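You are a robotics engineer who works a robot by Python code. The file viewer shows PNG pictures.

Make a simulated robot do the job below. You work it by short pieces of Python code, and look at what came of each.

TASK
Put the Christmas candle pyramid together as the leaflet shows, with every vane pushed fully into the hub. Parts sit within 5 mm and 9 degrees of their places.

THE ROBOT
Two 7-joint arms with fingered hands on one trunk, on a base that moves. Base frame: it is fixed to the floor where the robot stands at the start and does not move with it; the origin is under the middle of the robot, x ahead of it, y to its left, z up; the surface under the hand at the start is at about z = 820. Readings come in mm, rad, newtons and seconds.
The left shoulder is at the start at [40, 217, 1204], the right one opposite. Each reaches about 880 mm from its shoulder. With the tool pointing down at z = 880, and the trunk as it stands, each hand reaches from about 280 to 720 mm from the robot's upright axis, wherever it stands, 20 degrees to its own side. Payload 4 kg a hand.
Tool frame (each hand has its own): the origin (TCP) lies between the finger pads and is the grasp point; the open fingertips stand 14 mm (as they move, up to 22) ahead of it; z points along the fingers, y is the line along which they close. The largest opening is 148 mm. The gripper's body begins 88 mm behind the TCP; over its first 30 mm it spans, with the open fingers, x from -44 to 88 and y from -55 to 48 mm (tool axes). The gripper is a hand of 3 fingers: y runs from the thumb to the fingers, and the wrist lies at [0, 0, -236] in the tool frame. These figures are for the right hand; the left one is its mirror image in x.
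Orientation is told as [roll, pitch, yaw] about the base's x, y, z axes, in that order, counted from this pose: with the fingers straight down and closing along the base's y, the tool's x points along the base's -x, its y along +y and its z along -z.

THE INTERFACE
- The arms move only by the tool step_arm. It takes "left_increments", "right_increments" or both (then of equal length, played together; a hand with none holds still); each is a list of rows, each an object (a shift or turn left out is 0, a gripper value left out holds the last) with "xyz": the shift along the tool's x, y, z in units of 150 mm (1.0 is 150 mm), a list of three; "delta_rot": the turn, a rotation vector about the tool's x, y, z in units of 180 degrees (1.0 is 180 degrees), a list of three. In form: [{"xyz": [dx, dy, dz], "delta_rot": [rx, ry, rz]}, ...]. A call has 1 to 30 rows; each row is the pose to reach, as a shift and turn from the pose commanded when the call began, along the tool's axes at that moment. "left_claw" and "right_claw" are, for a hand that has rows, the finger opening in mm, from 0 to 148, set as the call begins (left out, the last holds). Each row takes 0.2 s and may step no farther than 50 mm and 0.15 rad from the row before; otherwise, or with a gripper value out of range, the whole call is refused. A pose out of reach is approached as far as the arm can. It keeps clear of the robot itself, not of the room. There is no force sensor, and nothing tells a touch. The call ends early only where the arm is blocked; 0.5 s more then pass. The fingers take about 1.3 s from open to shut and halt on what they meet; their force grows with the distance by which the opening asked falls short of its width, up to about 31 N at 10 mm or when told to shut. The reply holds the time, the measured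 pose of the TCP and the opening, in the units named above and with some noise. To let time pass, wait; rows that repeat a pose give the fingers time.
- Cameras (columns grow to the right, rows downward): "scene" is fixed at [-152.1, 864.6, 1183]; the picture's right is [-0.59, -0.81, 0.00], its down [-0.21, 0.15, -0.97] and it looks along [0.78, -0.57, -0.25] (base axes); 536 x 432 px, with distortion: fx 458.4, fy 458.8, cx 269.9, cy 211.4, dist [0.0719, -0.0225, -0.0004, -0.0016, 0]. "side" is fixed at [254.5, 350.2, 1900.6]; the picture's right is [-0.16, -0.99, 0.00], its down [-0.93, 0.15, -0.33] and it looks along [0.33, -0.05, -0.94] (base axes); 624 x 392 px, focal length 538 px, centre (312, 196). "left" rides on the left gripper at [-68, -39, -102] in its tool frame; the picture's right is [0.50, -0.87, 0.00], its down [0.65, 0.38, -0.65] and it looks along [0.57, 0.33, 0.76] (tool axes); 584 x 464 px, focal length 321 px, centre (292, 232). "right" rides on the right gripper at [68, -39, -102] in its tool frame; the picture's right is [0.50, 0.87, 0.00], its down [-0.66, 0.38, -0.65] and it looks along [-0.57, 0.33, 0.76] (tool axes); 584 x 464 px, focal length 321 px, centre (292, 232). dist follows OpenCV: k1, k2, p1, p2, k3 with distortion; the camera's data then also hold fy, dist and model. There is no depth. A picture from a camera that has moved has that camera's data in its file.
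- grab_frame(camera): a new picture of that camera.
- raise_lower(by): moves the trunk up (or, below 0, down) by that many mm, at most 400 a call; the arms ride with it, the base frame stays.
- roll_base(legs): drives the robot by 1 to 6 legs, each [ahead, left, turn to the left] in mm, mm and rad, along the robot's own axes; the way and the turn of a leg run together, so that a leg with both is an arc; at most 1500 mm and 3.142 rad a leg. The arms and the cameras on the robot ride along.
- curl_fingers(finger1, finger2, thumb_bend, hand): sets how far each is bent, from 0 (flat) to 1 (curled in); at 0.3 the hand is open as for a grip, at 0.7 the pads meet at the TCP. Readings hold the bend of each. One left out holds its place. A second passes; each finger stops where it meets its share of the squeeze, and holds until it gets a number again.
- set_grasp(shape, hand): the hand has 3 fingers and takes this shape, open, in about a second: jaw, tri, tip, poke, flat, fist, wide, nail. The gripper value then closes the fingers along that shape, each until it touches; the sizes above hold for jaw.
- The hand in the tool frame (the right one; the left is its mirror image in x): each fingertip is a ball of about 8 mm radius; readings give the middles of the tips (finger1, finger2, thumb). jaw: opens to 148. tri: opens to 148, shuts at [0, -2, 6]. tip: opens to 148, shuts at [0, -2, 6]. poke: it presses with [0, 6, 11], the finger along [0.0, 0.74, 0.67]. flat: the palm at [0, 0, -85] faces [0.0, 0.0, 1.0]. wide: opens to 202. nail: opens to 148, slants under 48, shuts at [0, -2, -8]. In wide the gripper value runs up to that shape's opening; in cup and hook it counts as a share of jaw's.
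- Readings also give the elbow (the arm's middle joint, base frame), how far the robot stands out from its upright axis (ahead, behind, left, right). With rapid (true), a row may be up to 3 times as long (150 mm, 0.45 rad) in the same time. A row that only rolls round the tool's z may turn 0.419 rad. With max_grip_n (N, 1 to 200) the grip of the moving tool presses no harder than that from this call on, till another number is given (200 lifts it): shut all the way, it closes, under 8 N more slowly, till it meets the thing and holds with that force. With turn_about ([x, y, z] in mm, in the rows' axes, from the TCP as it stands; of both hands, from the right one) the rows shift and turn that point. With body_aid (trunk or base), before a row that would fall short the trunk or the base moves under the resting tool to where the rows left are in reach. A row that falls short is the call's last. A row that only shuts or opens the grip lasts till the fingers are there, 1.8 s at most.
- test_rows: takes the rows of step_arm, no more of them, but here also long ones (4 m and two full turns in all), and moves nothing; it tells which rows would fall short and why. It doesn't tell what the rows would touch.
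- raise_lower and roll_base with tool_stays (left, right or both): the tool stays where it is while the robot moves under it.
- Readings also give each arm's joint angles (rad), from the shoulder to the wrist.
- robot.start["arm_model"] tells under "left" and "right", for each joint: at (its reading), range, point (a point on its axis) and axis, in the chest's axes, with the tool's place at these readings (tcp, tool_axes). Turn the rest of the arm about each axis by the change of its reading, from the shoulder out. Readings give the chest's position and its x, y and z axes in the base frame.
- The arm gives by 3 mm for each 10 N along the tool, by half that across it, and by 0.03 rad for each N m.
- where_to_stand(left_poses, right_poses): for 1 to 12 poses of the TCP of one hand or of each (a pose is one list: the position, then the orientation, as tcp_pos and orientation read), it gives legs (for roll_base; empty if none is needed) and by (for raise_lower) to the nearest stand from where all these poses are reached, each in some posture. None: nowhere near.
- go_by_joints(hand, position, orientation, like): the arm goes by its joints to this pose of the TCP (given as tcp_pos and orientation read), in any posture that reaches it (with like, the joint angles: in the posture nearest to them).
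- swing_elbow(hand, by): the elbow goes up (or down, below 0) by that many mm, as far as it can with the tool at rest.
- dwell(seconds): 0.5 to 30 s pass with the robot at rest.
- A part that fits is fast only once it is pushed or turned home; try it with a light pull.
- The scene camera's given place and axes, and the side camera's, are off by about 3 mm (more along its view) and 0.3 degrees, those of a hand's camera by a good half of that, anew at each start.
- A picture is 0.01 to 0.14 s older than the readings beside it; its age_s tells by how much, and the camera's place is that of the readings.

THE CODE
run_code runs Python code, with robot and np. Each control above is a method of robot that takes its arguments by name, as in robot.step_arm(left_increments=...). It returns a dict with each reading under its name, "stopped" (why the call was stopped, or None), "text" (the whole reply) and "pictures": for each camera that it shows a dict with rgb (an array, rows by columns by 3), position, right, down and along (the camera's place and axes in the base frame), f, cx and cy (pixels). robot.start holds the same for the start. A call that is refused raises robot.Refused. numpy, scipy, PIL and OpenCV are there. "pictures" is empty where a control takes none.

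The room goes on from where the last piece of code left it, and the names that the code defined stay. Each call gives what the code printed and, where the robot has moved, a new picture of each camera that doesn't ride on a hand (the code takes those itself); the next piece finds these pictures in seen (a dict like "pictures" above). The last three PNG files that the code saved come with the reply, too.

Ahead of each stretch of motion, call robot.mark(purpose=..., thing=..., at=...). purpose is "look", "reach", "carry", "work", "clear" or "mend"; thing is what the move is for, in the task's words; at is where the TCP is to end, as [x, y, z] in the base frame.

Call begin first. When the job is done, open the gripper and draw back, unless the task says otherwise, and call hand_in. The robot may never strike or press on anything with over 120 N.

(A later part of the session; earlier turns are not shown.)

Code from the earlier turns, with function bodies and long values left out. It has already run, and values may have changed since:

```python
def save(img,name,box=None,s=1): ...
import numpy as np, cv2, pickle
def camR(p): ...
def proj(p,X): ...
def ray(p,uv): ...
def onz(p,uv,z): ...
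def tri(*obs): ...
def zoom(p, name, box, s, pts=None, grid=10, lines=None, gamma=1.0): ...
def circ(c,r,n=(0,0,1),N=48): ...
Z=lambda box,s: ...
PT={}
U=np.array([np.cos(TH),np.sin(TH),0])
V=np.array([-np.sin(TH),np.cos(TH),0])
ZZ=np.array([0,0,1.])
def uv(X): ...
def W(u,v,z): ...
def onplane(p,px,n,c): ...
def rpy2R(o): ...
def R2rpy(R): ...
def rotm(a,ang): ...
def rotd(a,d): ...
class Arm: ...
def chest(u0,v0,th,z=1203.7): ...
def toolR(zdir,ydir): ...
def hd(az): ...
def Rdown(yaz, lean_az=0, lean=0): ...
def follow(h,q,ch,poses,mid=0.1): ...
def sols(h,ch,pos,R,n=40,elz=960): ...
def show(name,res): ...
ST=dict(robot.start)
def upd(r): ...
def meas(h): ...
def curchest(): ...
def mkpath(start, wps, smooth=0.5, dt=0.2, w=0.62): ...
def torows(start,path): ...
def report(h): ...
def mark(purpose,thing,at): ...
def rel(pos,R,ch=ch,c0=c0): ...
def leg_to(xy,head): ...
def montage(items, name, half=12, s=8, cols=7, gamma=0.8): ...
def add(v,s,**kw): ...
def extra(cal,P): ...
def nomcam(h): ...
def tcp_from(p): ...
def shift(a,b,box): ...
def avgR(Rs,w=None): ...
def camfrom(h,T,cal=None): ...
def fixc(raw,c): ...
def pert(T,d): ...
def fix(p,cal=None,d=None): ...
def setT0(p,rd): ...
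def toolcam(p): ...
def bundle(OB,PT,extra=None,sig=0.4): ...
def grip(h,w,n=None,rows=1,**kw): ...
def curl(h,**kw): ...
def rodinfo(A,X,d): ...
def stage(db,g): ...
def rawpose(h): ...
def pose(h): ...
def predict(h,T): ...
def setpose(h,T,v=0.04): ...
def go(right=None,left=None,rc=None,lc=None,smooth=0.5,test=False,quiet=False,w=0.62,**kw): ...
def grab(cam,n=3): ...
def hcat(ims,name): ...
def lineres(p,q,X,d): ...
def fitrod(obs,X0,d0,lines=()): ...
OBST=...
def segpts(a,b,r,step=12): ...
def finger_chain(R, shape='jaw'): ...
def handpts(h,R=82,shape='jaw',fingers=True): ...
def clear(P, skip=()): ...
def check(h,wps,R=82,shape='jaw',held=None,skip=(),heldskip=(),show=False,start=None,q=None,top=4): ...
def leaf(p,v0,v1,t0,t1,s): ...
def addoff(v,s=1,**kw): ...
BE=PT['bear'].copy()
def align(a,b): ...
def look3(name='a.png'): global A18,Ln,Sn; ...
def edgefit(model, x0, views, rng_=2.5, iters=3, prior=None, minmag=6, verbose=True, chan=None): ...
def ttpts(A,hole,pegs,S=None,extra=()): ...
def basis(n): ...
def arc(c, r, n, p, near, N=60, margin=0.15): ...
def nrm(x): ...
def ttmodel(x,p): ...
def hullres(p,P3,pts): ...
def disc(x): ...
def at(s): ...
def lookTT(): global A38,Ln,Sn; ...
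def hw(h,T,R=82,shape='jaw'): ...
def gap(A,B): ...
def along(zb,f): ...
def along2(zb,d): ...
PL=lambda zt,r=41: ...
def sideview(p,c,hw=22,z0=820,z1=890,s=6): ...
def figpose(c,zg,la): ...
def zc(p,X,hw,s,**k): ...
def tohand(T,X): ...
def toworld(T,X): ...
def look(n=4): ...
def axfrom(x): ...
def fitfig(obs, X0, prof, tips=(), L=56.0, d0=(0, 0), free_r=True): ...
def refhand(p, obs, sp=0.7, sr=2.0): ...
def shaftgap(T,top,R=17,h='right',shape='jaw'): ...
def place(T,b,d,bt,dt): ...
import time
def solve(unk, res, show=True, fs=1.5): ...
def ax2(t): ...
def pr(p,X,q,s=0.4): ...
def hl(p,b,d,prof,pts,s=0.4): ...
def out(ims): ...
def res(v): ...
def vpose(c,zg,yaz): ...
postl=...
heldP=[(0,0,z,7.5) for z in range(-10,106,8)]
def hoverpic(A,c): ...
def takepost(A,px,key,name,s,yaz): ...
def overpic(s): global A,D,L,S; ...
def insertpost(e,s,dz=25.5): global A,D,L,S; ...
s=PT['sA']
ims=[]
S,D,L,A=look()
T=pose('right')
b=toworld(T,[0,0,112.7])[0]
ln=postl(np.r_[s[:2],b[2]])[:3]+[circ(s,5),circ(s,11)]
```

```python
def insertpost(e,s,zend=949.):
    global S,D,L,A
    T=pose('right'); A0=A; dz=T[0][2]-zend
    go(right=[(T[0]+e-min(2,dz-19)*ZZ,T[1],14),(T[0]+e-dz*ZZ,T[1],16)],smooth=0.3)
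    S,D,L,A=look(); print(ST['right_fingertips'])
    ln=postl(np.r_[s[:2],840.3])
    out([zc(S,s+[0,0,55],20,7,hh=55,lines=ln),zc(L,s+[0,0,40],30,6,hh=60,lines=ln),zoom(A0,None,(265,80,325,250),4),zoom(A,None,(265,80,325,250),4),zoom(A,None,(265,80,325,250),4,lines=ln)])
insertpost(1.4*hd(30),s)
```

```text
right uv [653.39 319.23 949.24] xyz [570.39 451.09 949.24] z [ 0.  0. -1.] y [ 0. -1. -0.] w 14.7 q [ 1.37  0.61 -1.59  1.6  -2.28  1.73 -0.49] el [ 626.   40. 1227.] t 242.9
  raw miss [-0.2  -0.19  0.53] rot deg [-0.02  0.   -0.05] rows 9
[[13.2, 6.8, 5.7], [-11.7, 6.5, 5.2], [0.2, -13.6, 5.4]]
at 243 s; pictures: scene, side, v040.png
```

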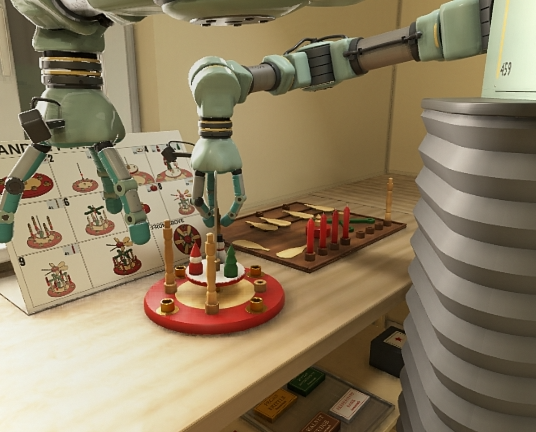

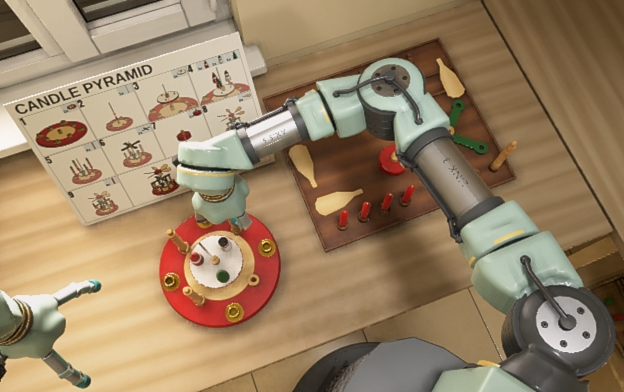

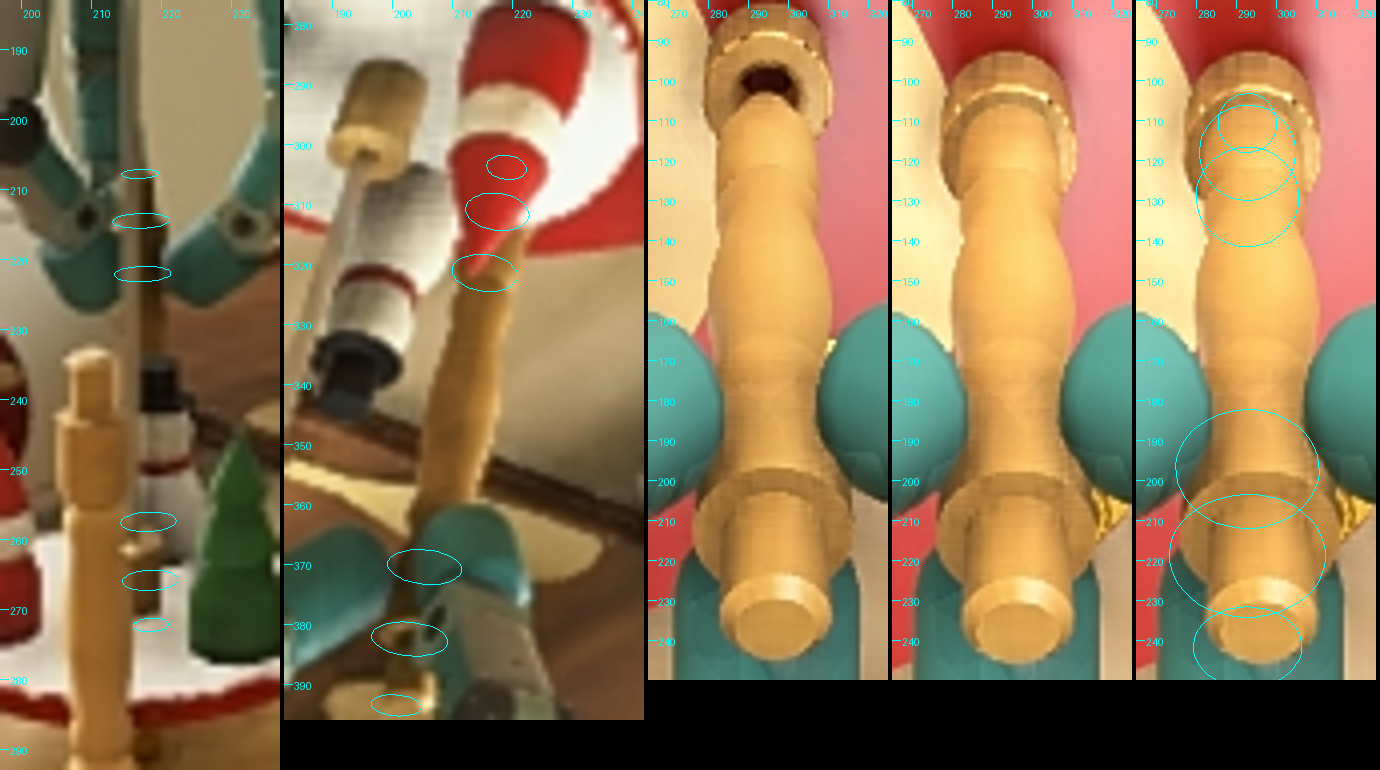

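```python
T=pose('right'); OBST['qA']=(652.5,319.7,8,969)
Pp,Rp=vpose(PT['p4'],932.5,205)
wps=[(T[0]+45*ZZ+3*hd(-46),T[1],110),(W(660,260,1005),Rdown(266),200),(Pp+[0,0,55],Rp,240),(Pp+[0,0,38],Rp,80)]
check('right',wps,R=24,top=7)
if go(right=wps,test=True):
    mark('clear','third post',wps[0][0]); grip('right',30)
    mark('reach','fourth post',Pp); go(right=wps)
    S,D,L,A=look()
    ln=postl(np.r_[PT['sA'][:2],840.3])
    out([zc(D,PT['sA']+[0,0,55],24,12,lines=ln),zc(L,PT['sA']+[0,0,60],36,5,hh=80,lines=ln),hoverpic(A,PT['p4'])])
```

```text
clear: [(('hand', 'qA'), 0, 2), (('hand', 'p4'), 9, 17), (('hand', 'fn'), 17, 0), (('hand', 'shaft'), 20, 0), (('hand', 'table_tt'), 39, 0), (('hand', 'fs'), 50, 0), (('hand', 'qD'), 52, 0)] q [ 1.27  2.04 -1.7   1.97 -1.98  1.35 -0.28] err 0.0
18 rows: ok
right width 29.9 tips [[19.2, 10.8, 5.8], [-19.7, 11.5, 6.4], [-0.5, -23.6, 5.0]] bend [0.62, 0.62, 0.61] t 244.0
right uv [ 588.88 -237.98  976.26] xyz [ 626.05 -107.06  976.26] z [ 0. -0. -1.] y [-0.91 -0.42 -0.  ] w 29.9 q [ 1.27  2.04 -1.71  1.97 -1.99  1.35 -0.28] el [ 352. -340. 1329.] t 248.8
  raw miss [ 0.24 -0.85 -0.24] rot deg [-0.05 -0.1  -0.16] rows 18
at 249 s; pictures: scene, side, v041.png
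```

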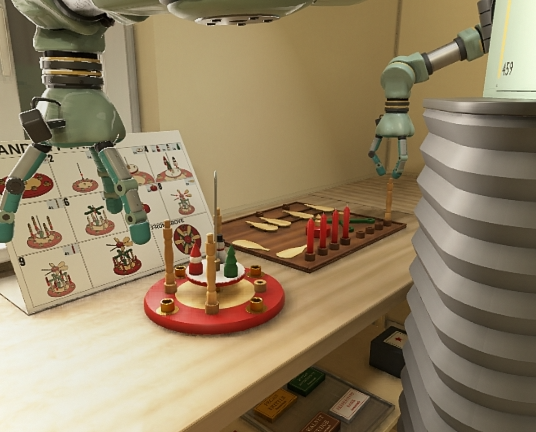

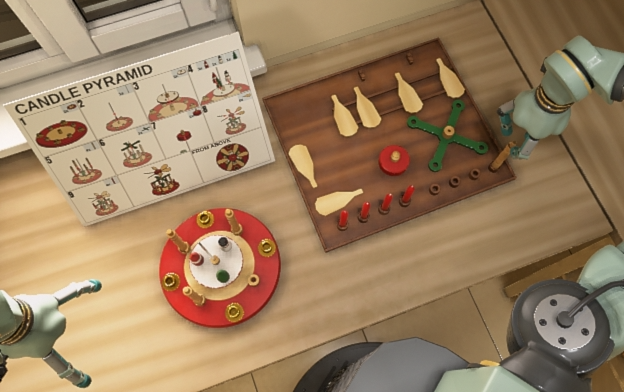

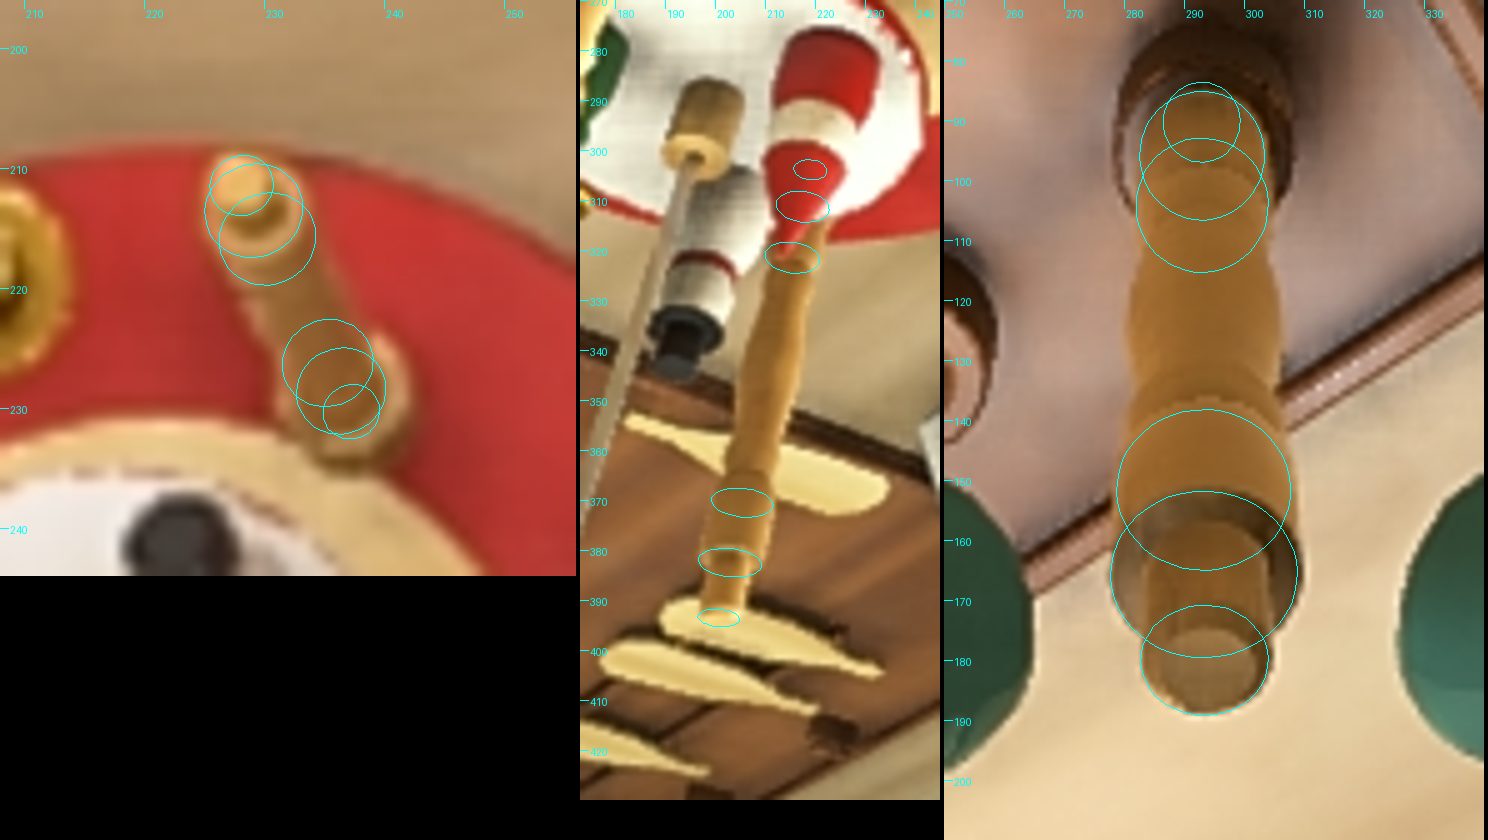

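```python
s=PT['sB']; P1=np.r_[s[:2],853.3+7+112.7]
c=onz(A,(293.8,180),953.3); print(uv(c))
Pp,Rp=vpose(c,932.5,205)
go(right=[(Pp,Rp,70)]); A0=grab('right',2)
grip('right',12,3.5); del OBST['p4']; A1=grab('right',2)
mark('carry','fourth post',s+[0,0,100]); T=pose('right')
go(right=[(T[0]+[0,0,22],Rp,60)],smooth=0.3); A2=grab('right',2); print(ST['right_fingertips'])
out([zoom(p,None,(260,80,330,250),5) for p in (A0,A1,A2)])
```

```text
[ 588.64 -237.35  953.3 ]
right uv [ 588.91 -237.15  938.66] xyz [ 625.92 -106.25  938.66] z [-0.  0. -1.] y [-0.91 -0.42  0.  ] w 29.9 q [ 1.29  1.99 -1.84  1.93 -1.99  1.22 -0.22] el [ 366. -335. 1317.] t 250.3
  raw miss [0.42 0.31 0.24] rot deg [0.05 0.1  0.04] rows 6
right width 16.7 tips [[12.0, 6.6, 5.4], [-13.2, 7.4, 4.6], [-0.6, -15.3, 4.8]] bend [0.67, 0.67, 0.65] t 251.4
right uv [ 588.24 -236.74  960.48] xyz [ 625.18 -105.99  960.48] z [-0.  0. -1.] y [-0.91 -0.42  0.  ] w 15.0 q [ 1.28  2.02 -1.76  1.96 -1.99  1.31 -0.26] el [ 353. -337. 1326.] t 252.6
  raw miss [-1.43  0.84 -0.46] rot deg [0.  0.2 0. ] rows 4
[[12.6, 4.8, 5.0], [-12.0, 7.1, 5.7], [-0.6, -15.3, 4.8]]
at 253 s; pictures: scene, side, v042.png
```

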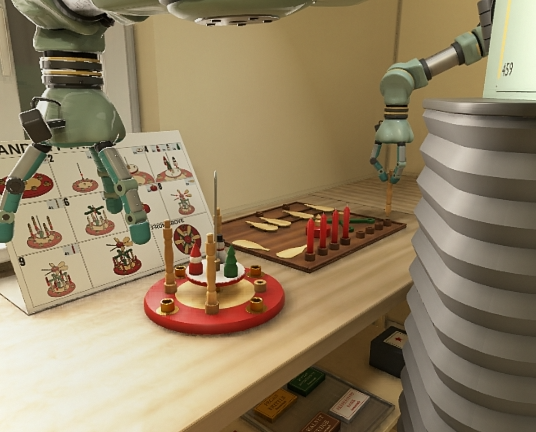

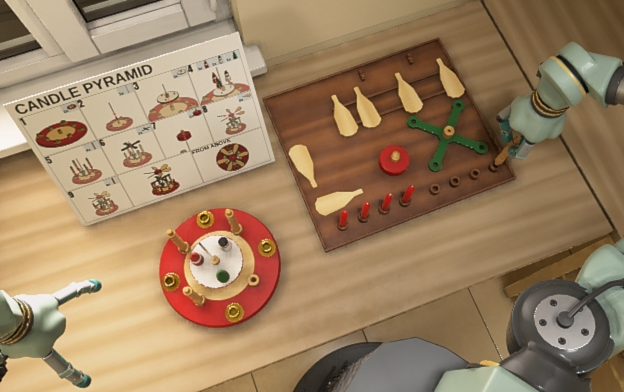

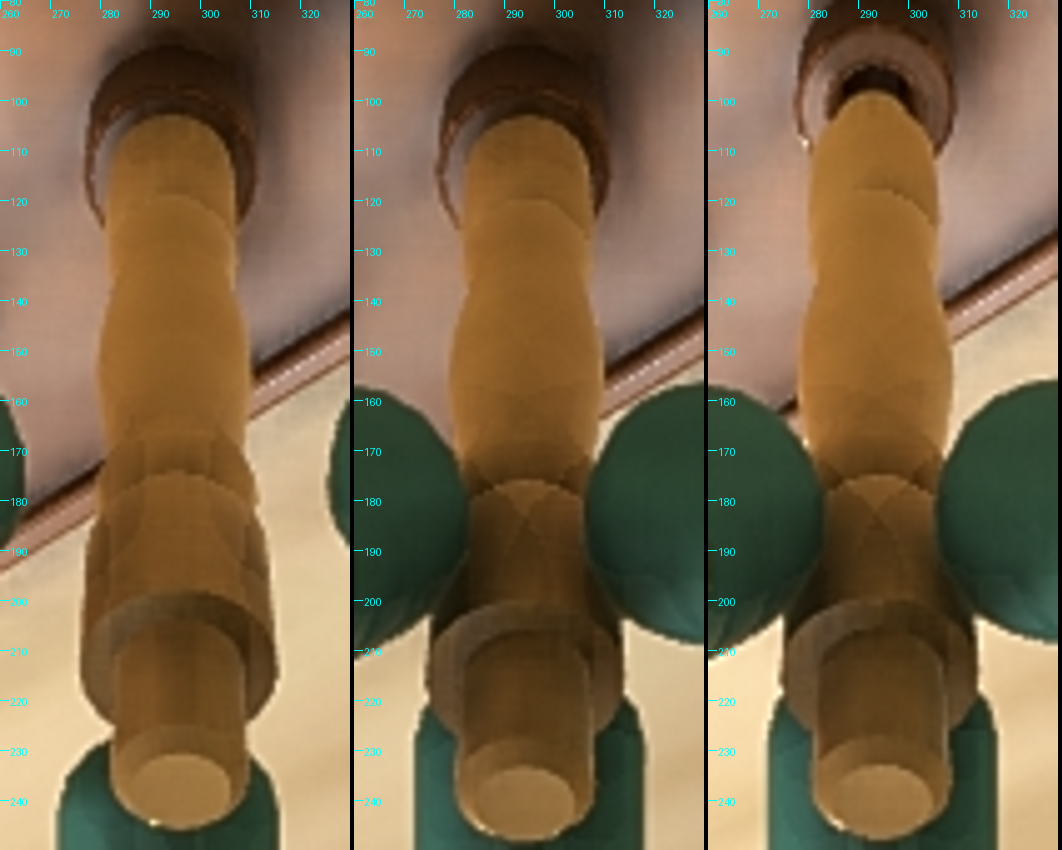

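```python
T=pose('right')
wps=[(W(590,-200,1010),Rp,180),(W(595,-90,1055),Rp,240),(W(580,135,1060),Rp,240),(P1+[0,0,22]+hd(275)*28,Rp,220),(P1+[0,0,8],Rp,90),(P1,Rp,35)]
check('right',wps,R=14,held=heldP,top=7,heldskip=('base','table'))
if go(right=wps,test=True):
    go(right=wps); overpic(s); print(ST['right_fingertips'])
```

```text
clear: [(('held', 'table_tt'), 17, 17), (('hand', 'shaft'), 19, 17), (('held', 'k4'), 23, 6), (('held', 'k3'), 24, 7), (('held', 'cross'), 24, 0), (('held', 'k1'), 24, 9), (('held', 'k2'), 25, 8)] q [ 1.41  0.56 -1.63  1.93 -2.31  1.8   1.  ] err 0.0
19 rows: ok
right uv [542.88 322.38 973.56] xyz [461.74 430.63 973.56] z [-0. -0. -1.] y [-0.91 -0.42  0.  ] w 14.9 q [ 1.26  0.56 -1.42  1.96 -2.5   2.02  0.86] el [ 619.   51. 1196.] t 257.4
  raw miss [0.53 0.4  0.57] rot deg [-0.09  0.15 -0.  ] rows 19
[[12.6, 4.8, 5.0], [-12.0, 7.1, 5.7], [0.0, -14.1, 5.1]]
at 257 s; pictures: scene, side, v043.png, v044.png
```

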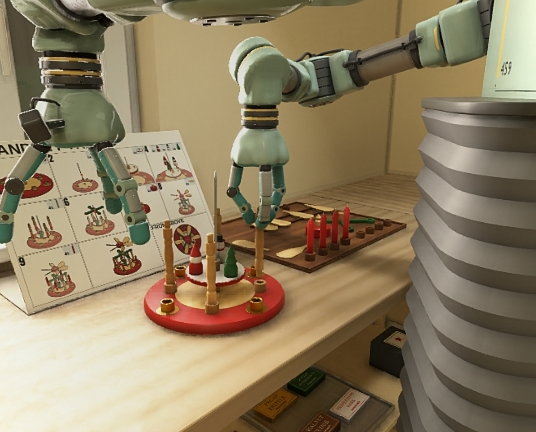

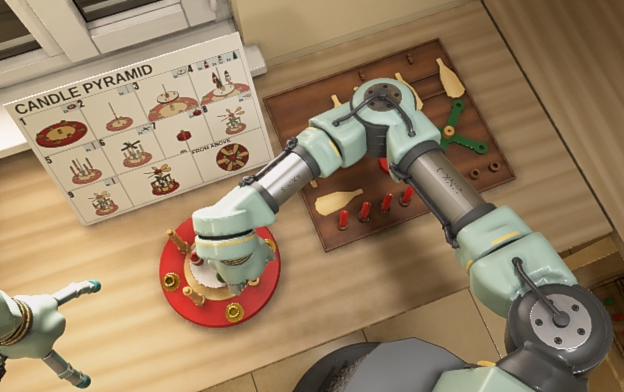

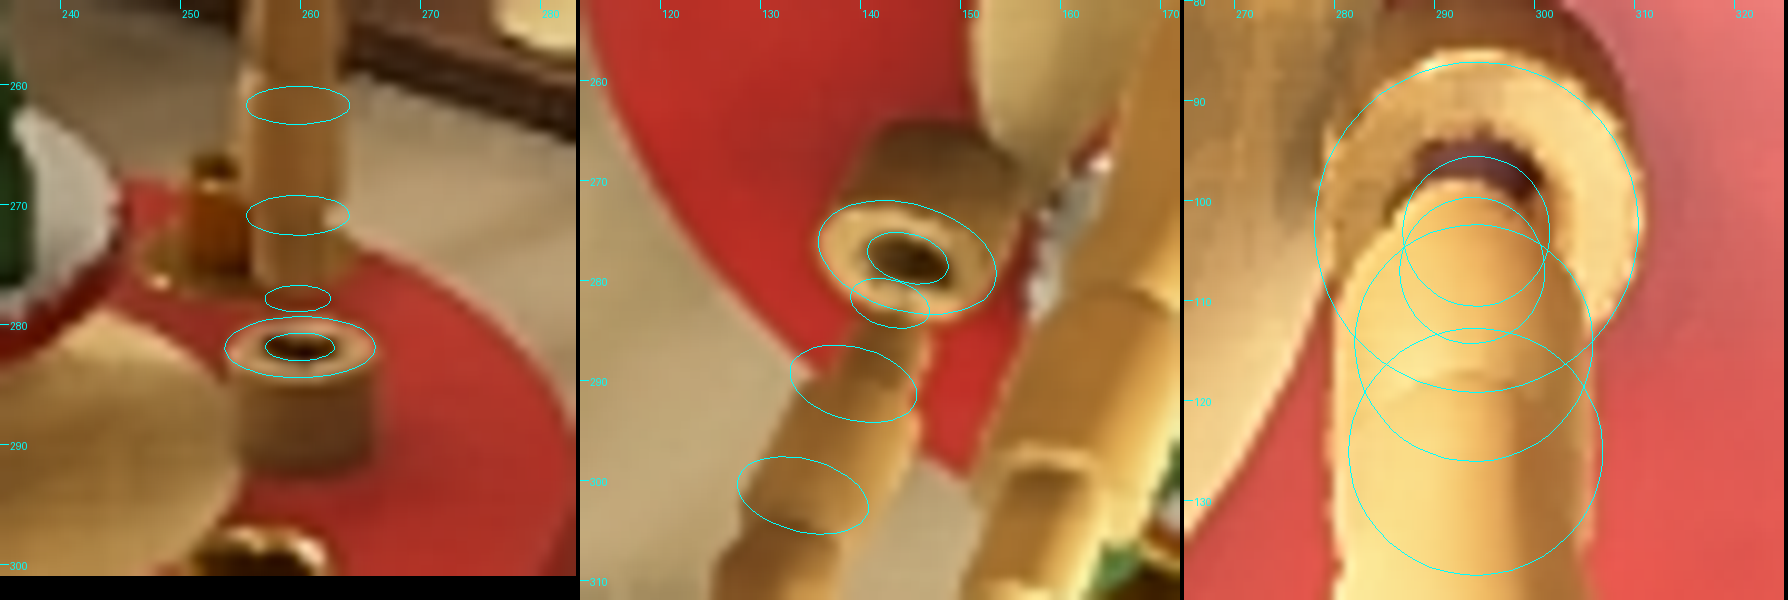

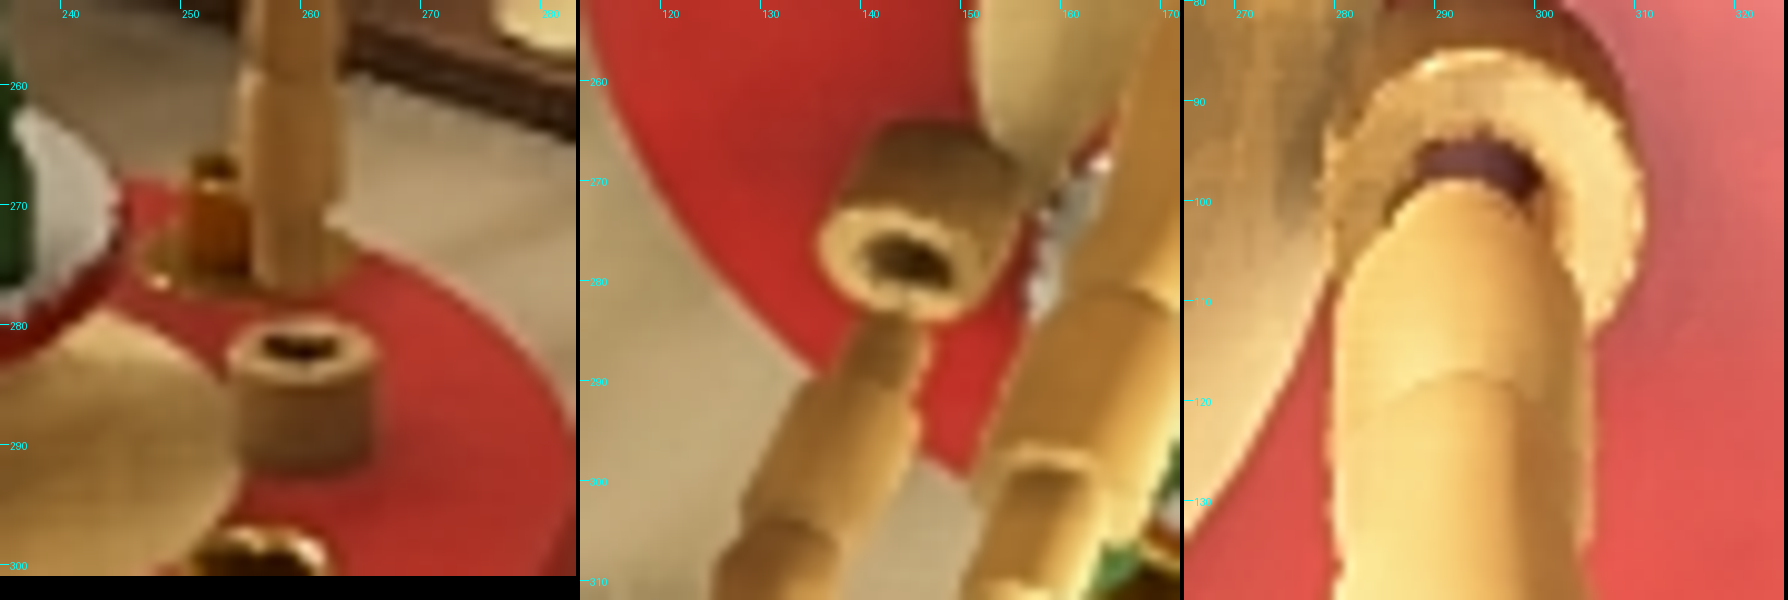

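```python
insertpost(1.0*hd(235)+1.1*hd(145),s)
```

```text
right uv [540.66 321.91 949.58] xyz [459.67 429.7  949.58] z [-0. -0. -1.] y [-0.91 -0.42  0.  ] w 15.5 q [ 1.22  0.56 -1.44  1.95 -2.53  1.98  0.88] el [ 617.   52. 1183.] t 259.5
  raw miss [-1.25 -0.47  0.98] rot deg [ 0.01  0.05 -0.02] rows 10
[[12.6, 4.8, 5.0], [-12.4, 6.9, 5.4], [0.0, -14.1, 5.1]]
at 260 s; pictures: scene, side, v045.png
```

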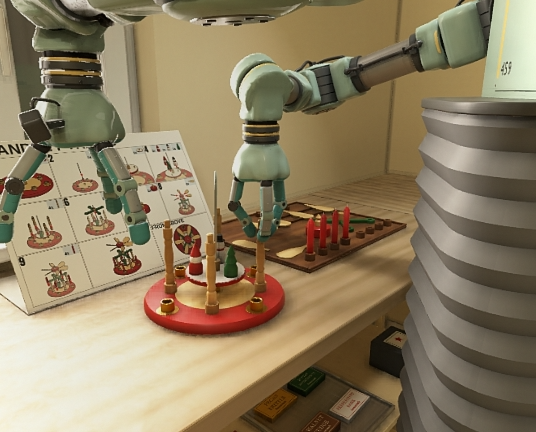

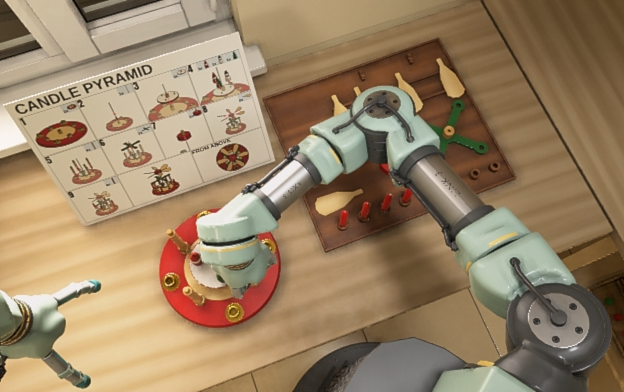

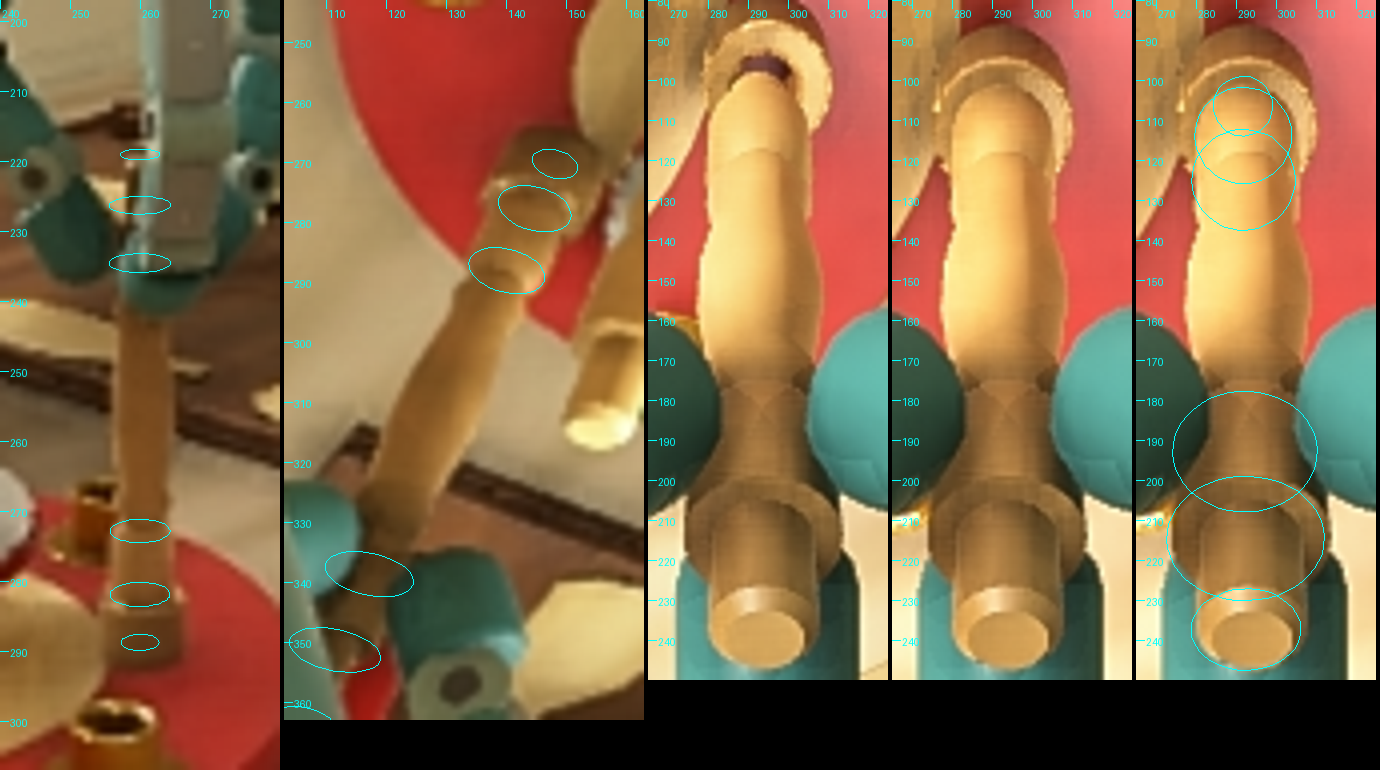

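```python
T=pose('right'); OBST['qB']=(542.4,322,8,969)
print({k:uv(PT[k]) for k in PT if k.startswith('x') or k.startswith('cro') or k=='hub'})
cx=W(693.9,-176.9,852)
Pc,Rc_=vpose(cx,844,240)
wps=[(T[0]+50*ZZ+3*hd(224),T[1],110),(W(555,255,1005),Rdown(208),200),(W(660,-60,975),Rdown(232),240),(Pc+[0,0,62],Rc_,240),(Pc+[0,0,42],Rc_,80)]
check('right',wps,R=26,top=7)
if go(right=wps,test=True):
    mark('clear','fourth post',wps[0][0]); grip('right',35)
    mark('reach','green cross',Pc); go(right=wps)
    S,D,L,A=look(6)
    ln=sum([postl(np.r_[PT[k][:2],840.0])[-2:] for k in ('sA','sB','sC','sD')],[])
    C=np.r_[BE[:2],960]
    out([zc(D,C,56,7,lines=ln),zc(S,C,60,7,hh=40,lines=ln)])
    out([zc(L,C,110,6,hh=70,lines=ln)])
    hs=[circ(W(693.9+a,-176.9+b,833),5.5) for a in (-55.3,55.3) for b in (-55.3,55.3)]+[circ(cx,10),circ(cx,2.5)]
    out([zoom(A,None,(100,0,484,300),4,lines=hs)])
```

```text
{'cross': array([ 693.91, -176.93,  852.01]), 'x1': array([ 748.84, -121.44,  833.38]), 'x2': array([ 748.81, -231.79,  833.37]), 'x3': array([ 637.91, -232.15,  833.39]), 'x4': array([ 638.26, -121.85,  833.38])}
clear: [(('hand', 'qB'), 6, 2), (('hand', 'shaft'), 16, 0), (('hand', 'cross'), 19, 17), (('hand', 'ft'), 19, 0), (('hand', 'fn'), 37, 0), (('hand', 'table_tt'), 38, 0), (('hand', 'k3'), 41, 10)] q [ 1.16  1.62 -1.75  1.61 -1.89  1.15 -0.77] err 0.0
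18 rows: ok
right width 32.8 tips [[22.6, 11.5, 6.3], [-21.3, 11.8, 5.7], [0.1, -24.9, 6.0]] bend [0.61, 0.61, 0.61] t 260.9
right uv [ 695.32 -176.06  891.07] xyz [716.86 -23.89 891.07] z [-0.  0. -1.] y [-0.5  -0.87 -0.  ] w 33.8 q [ 0.98  1.62 -1.58  1.61 -1.87  1.13 -0.77] el [ 485. -280. 1286.] t 265.5
  raw miss [ 1.43  0.85 -0.94] rot deg [0.12 0.14 0.21] rows 18
at 266 s; pictures: scene, side, v046.png, v047.png, v048.png
```

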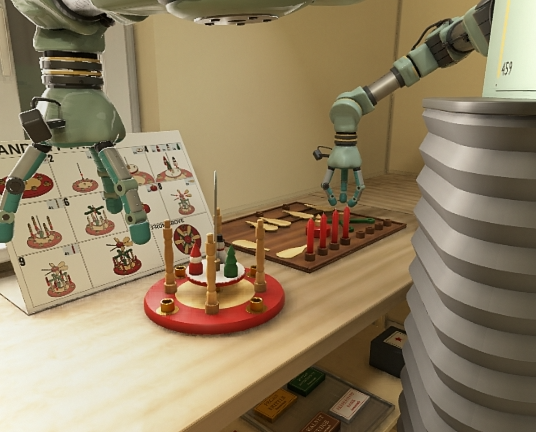

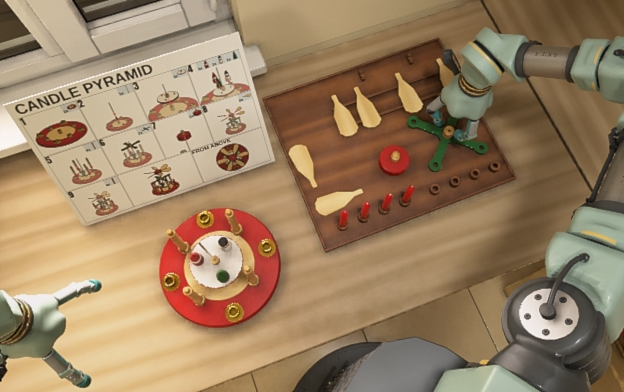

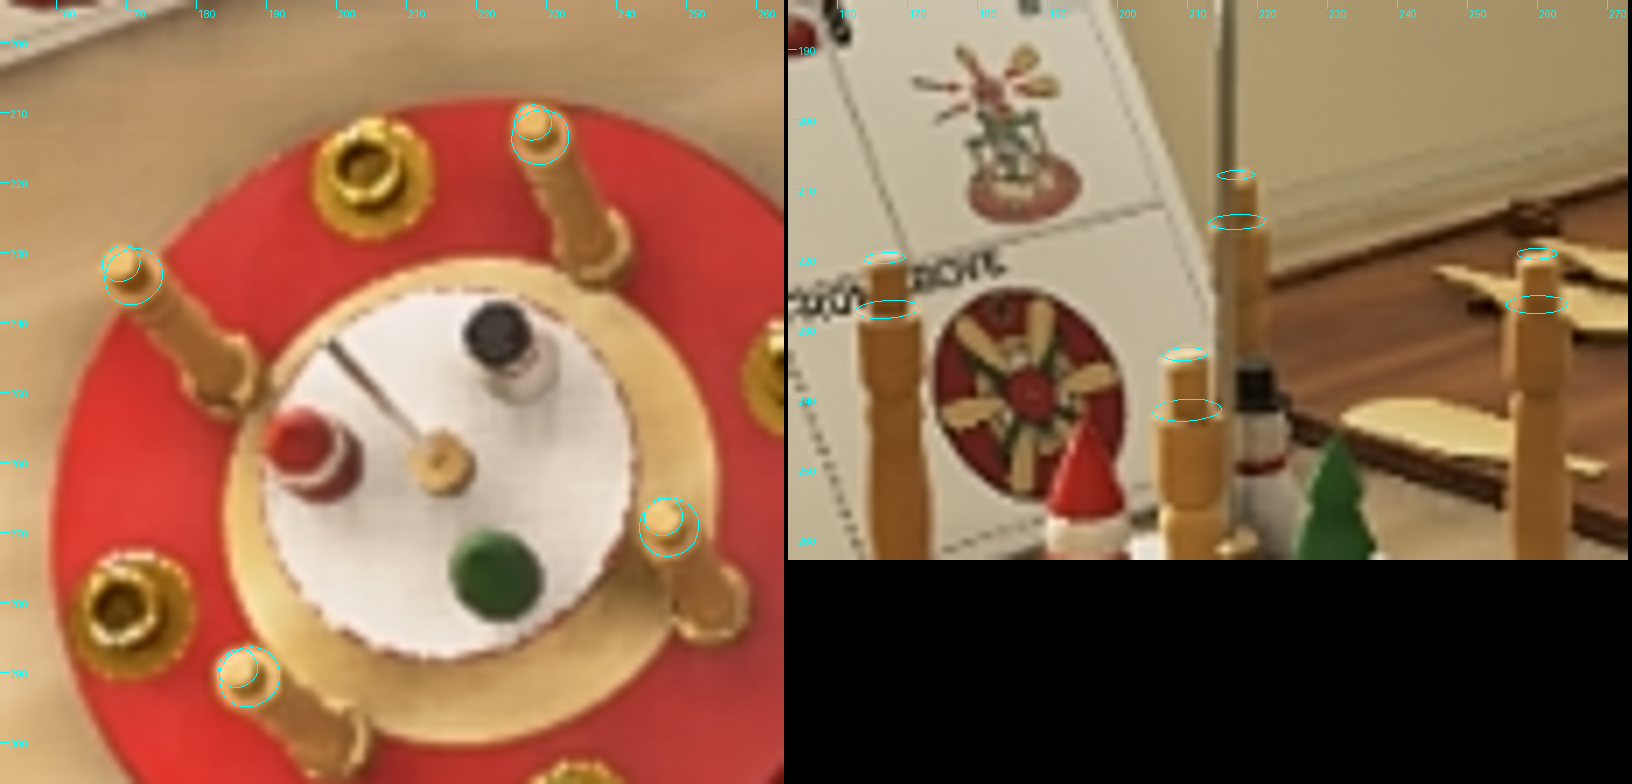

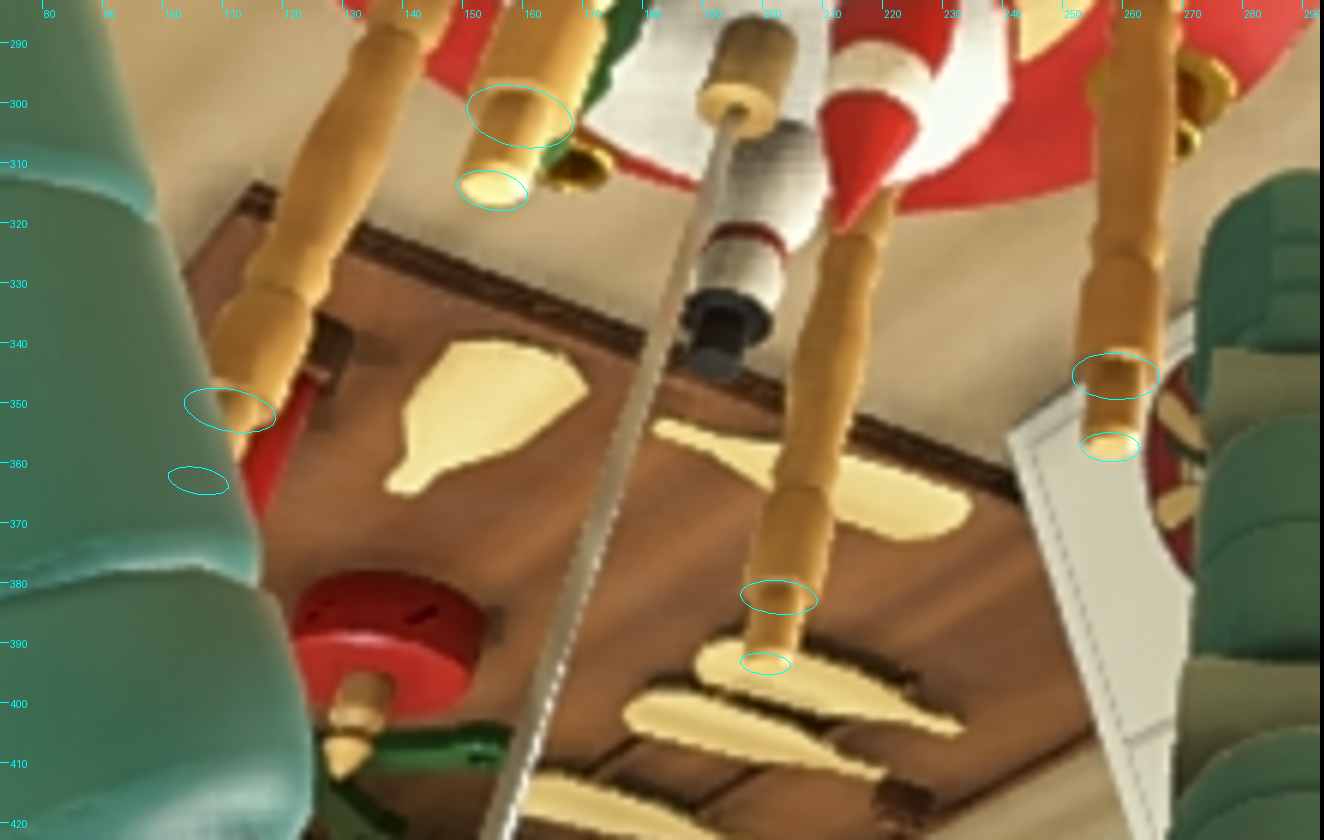

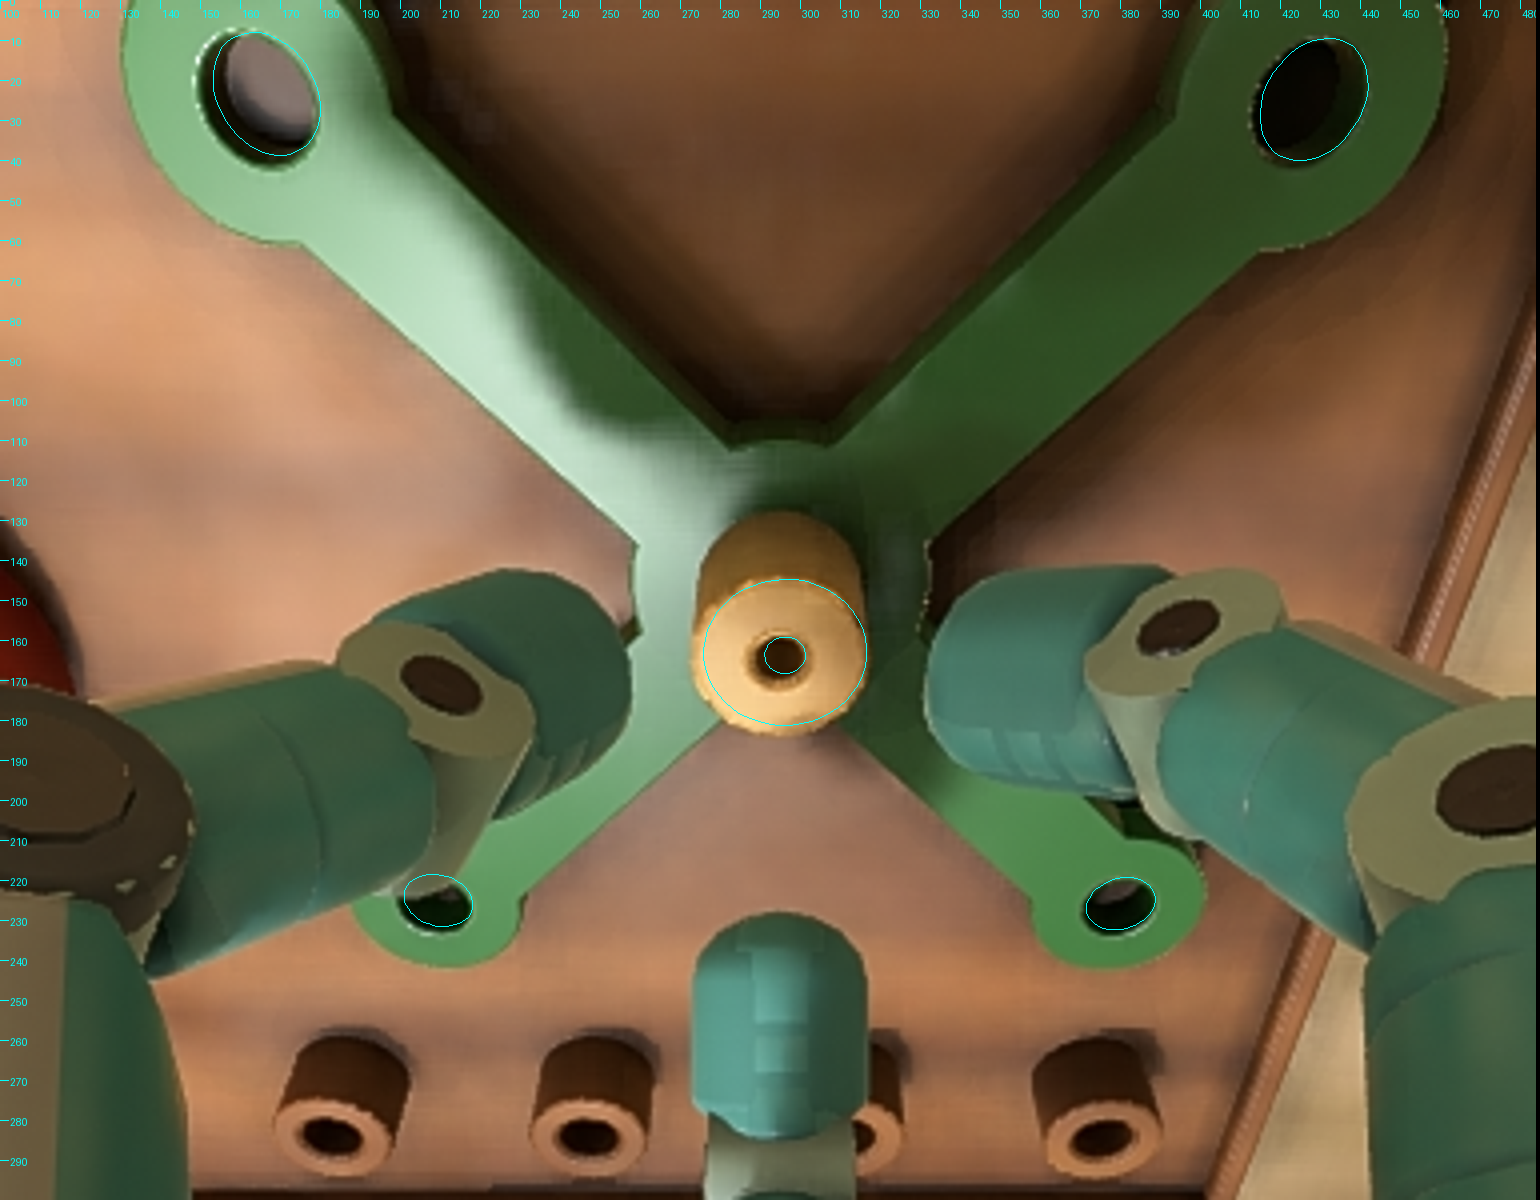

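```python
cb=onz(A,(294.6,164.3),852); hp=[onz(A,q,833.3) for q in ((164.5,24.7),(427,25),(379.5,226.7))]
print(uv(cb),[uv(h-cb).round(1) for h in hp])
Pc,Rc_=vpose(cb,844,240)
go(right=[(Pc,Rc_,70)]); A0=grab('right',2); Tg=pose('right')
grip('right',18,4); A1=grab('right',2)
mark('carry','green cross',np.r_[BE[:2],979]); T=pose('right')
go(right=[(T[0]+[0,0,30],Rc_,60)],smooth=0.3); A2=grab('right',2); print(ST['right_fingertips'])
out([zoom(p,None,(80,0,510,300),1.5) for p in (A0,A1,A2)])
out([zoom(p,None,(250,140,340,240),6) for p in (A0,A1,A2)])
```

```text
[ 693.65 -176.07  852.  ] [array([ 55.3,  55.4, -18.7]), array([ 55.7, -55.4, -18.7]), array([-55.4, -55.6, -18.7])]
right uv [ 693.04 -176.74  850.71] xyz [714.79 -25.04 850.71] z [ 0.  0. -1.] y [-0.5  -0.87 -0.  ] w 33.8 q [ 0.91  1.57 -1.63  1.56 -1.83  0.99 -0.71] el [ 497. -272. 1275.] t 267.1
  raw miss [-0.92 -1.01  1.07] rot deg [ 0.06 -0.39  0.1 ] rows 6
right width 16.1 tips [[14.1, 9.4, 5.6], [-14.8, 8.5, 6.2], [-0.4, -18.4, 6.6]] bend [0.65, 0.65, 0.66] t 268.4
right uv [ 693.32 -176.39  880.51] xyz [714.98 -24.64 880.51] z [ 0. -0. -1.] y [-0.5  -0.86  0.  ] w 17.8 q [ 0.94  1.61 -1.58  1.6  -1.87  1.09 -0.73] el [ 488. -277. 1284.] t 269.6
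  raw miss [ 0.34  0.72 -0.58] rot deg [-0.21 -0.03 -0.36] rows 4
[[14.1, 9.4, 5.6], [-14.8, 8.5, 6.2], [0.3, -17.1, 6.0]]
at 270 s; pictures: scene, side, v049.png, v050.png
```

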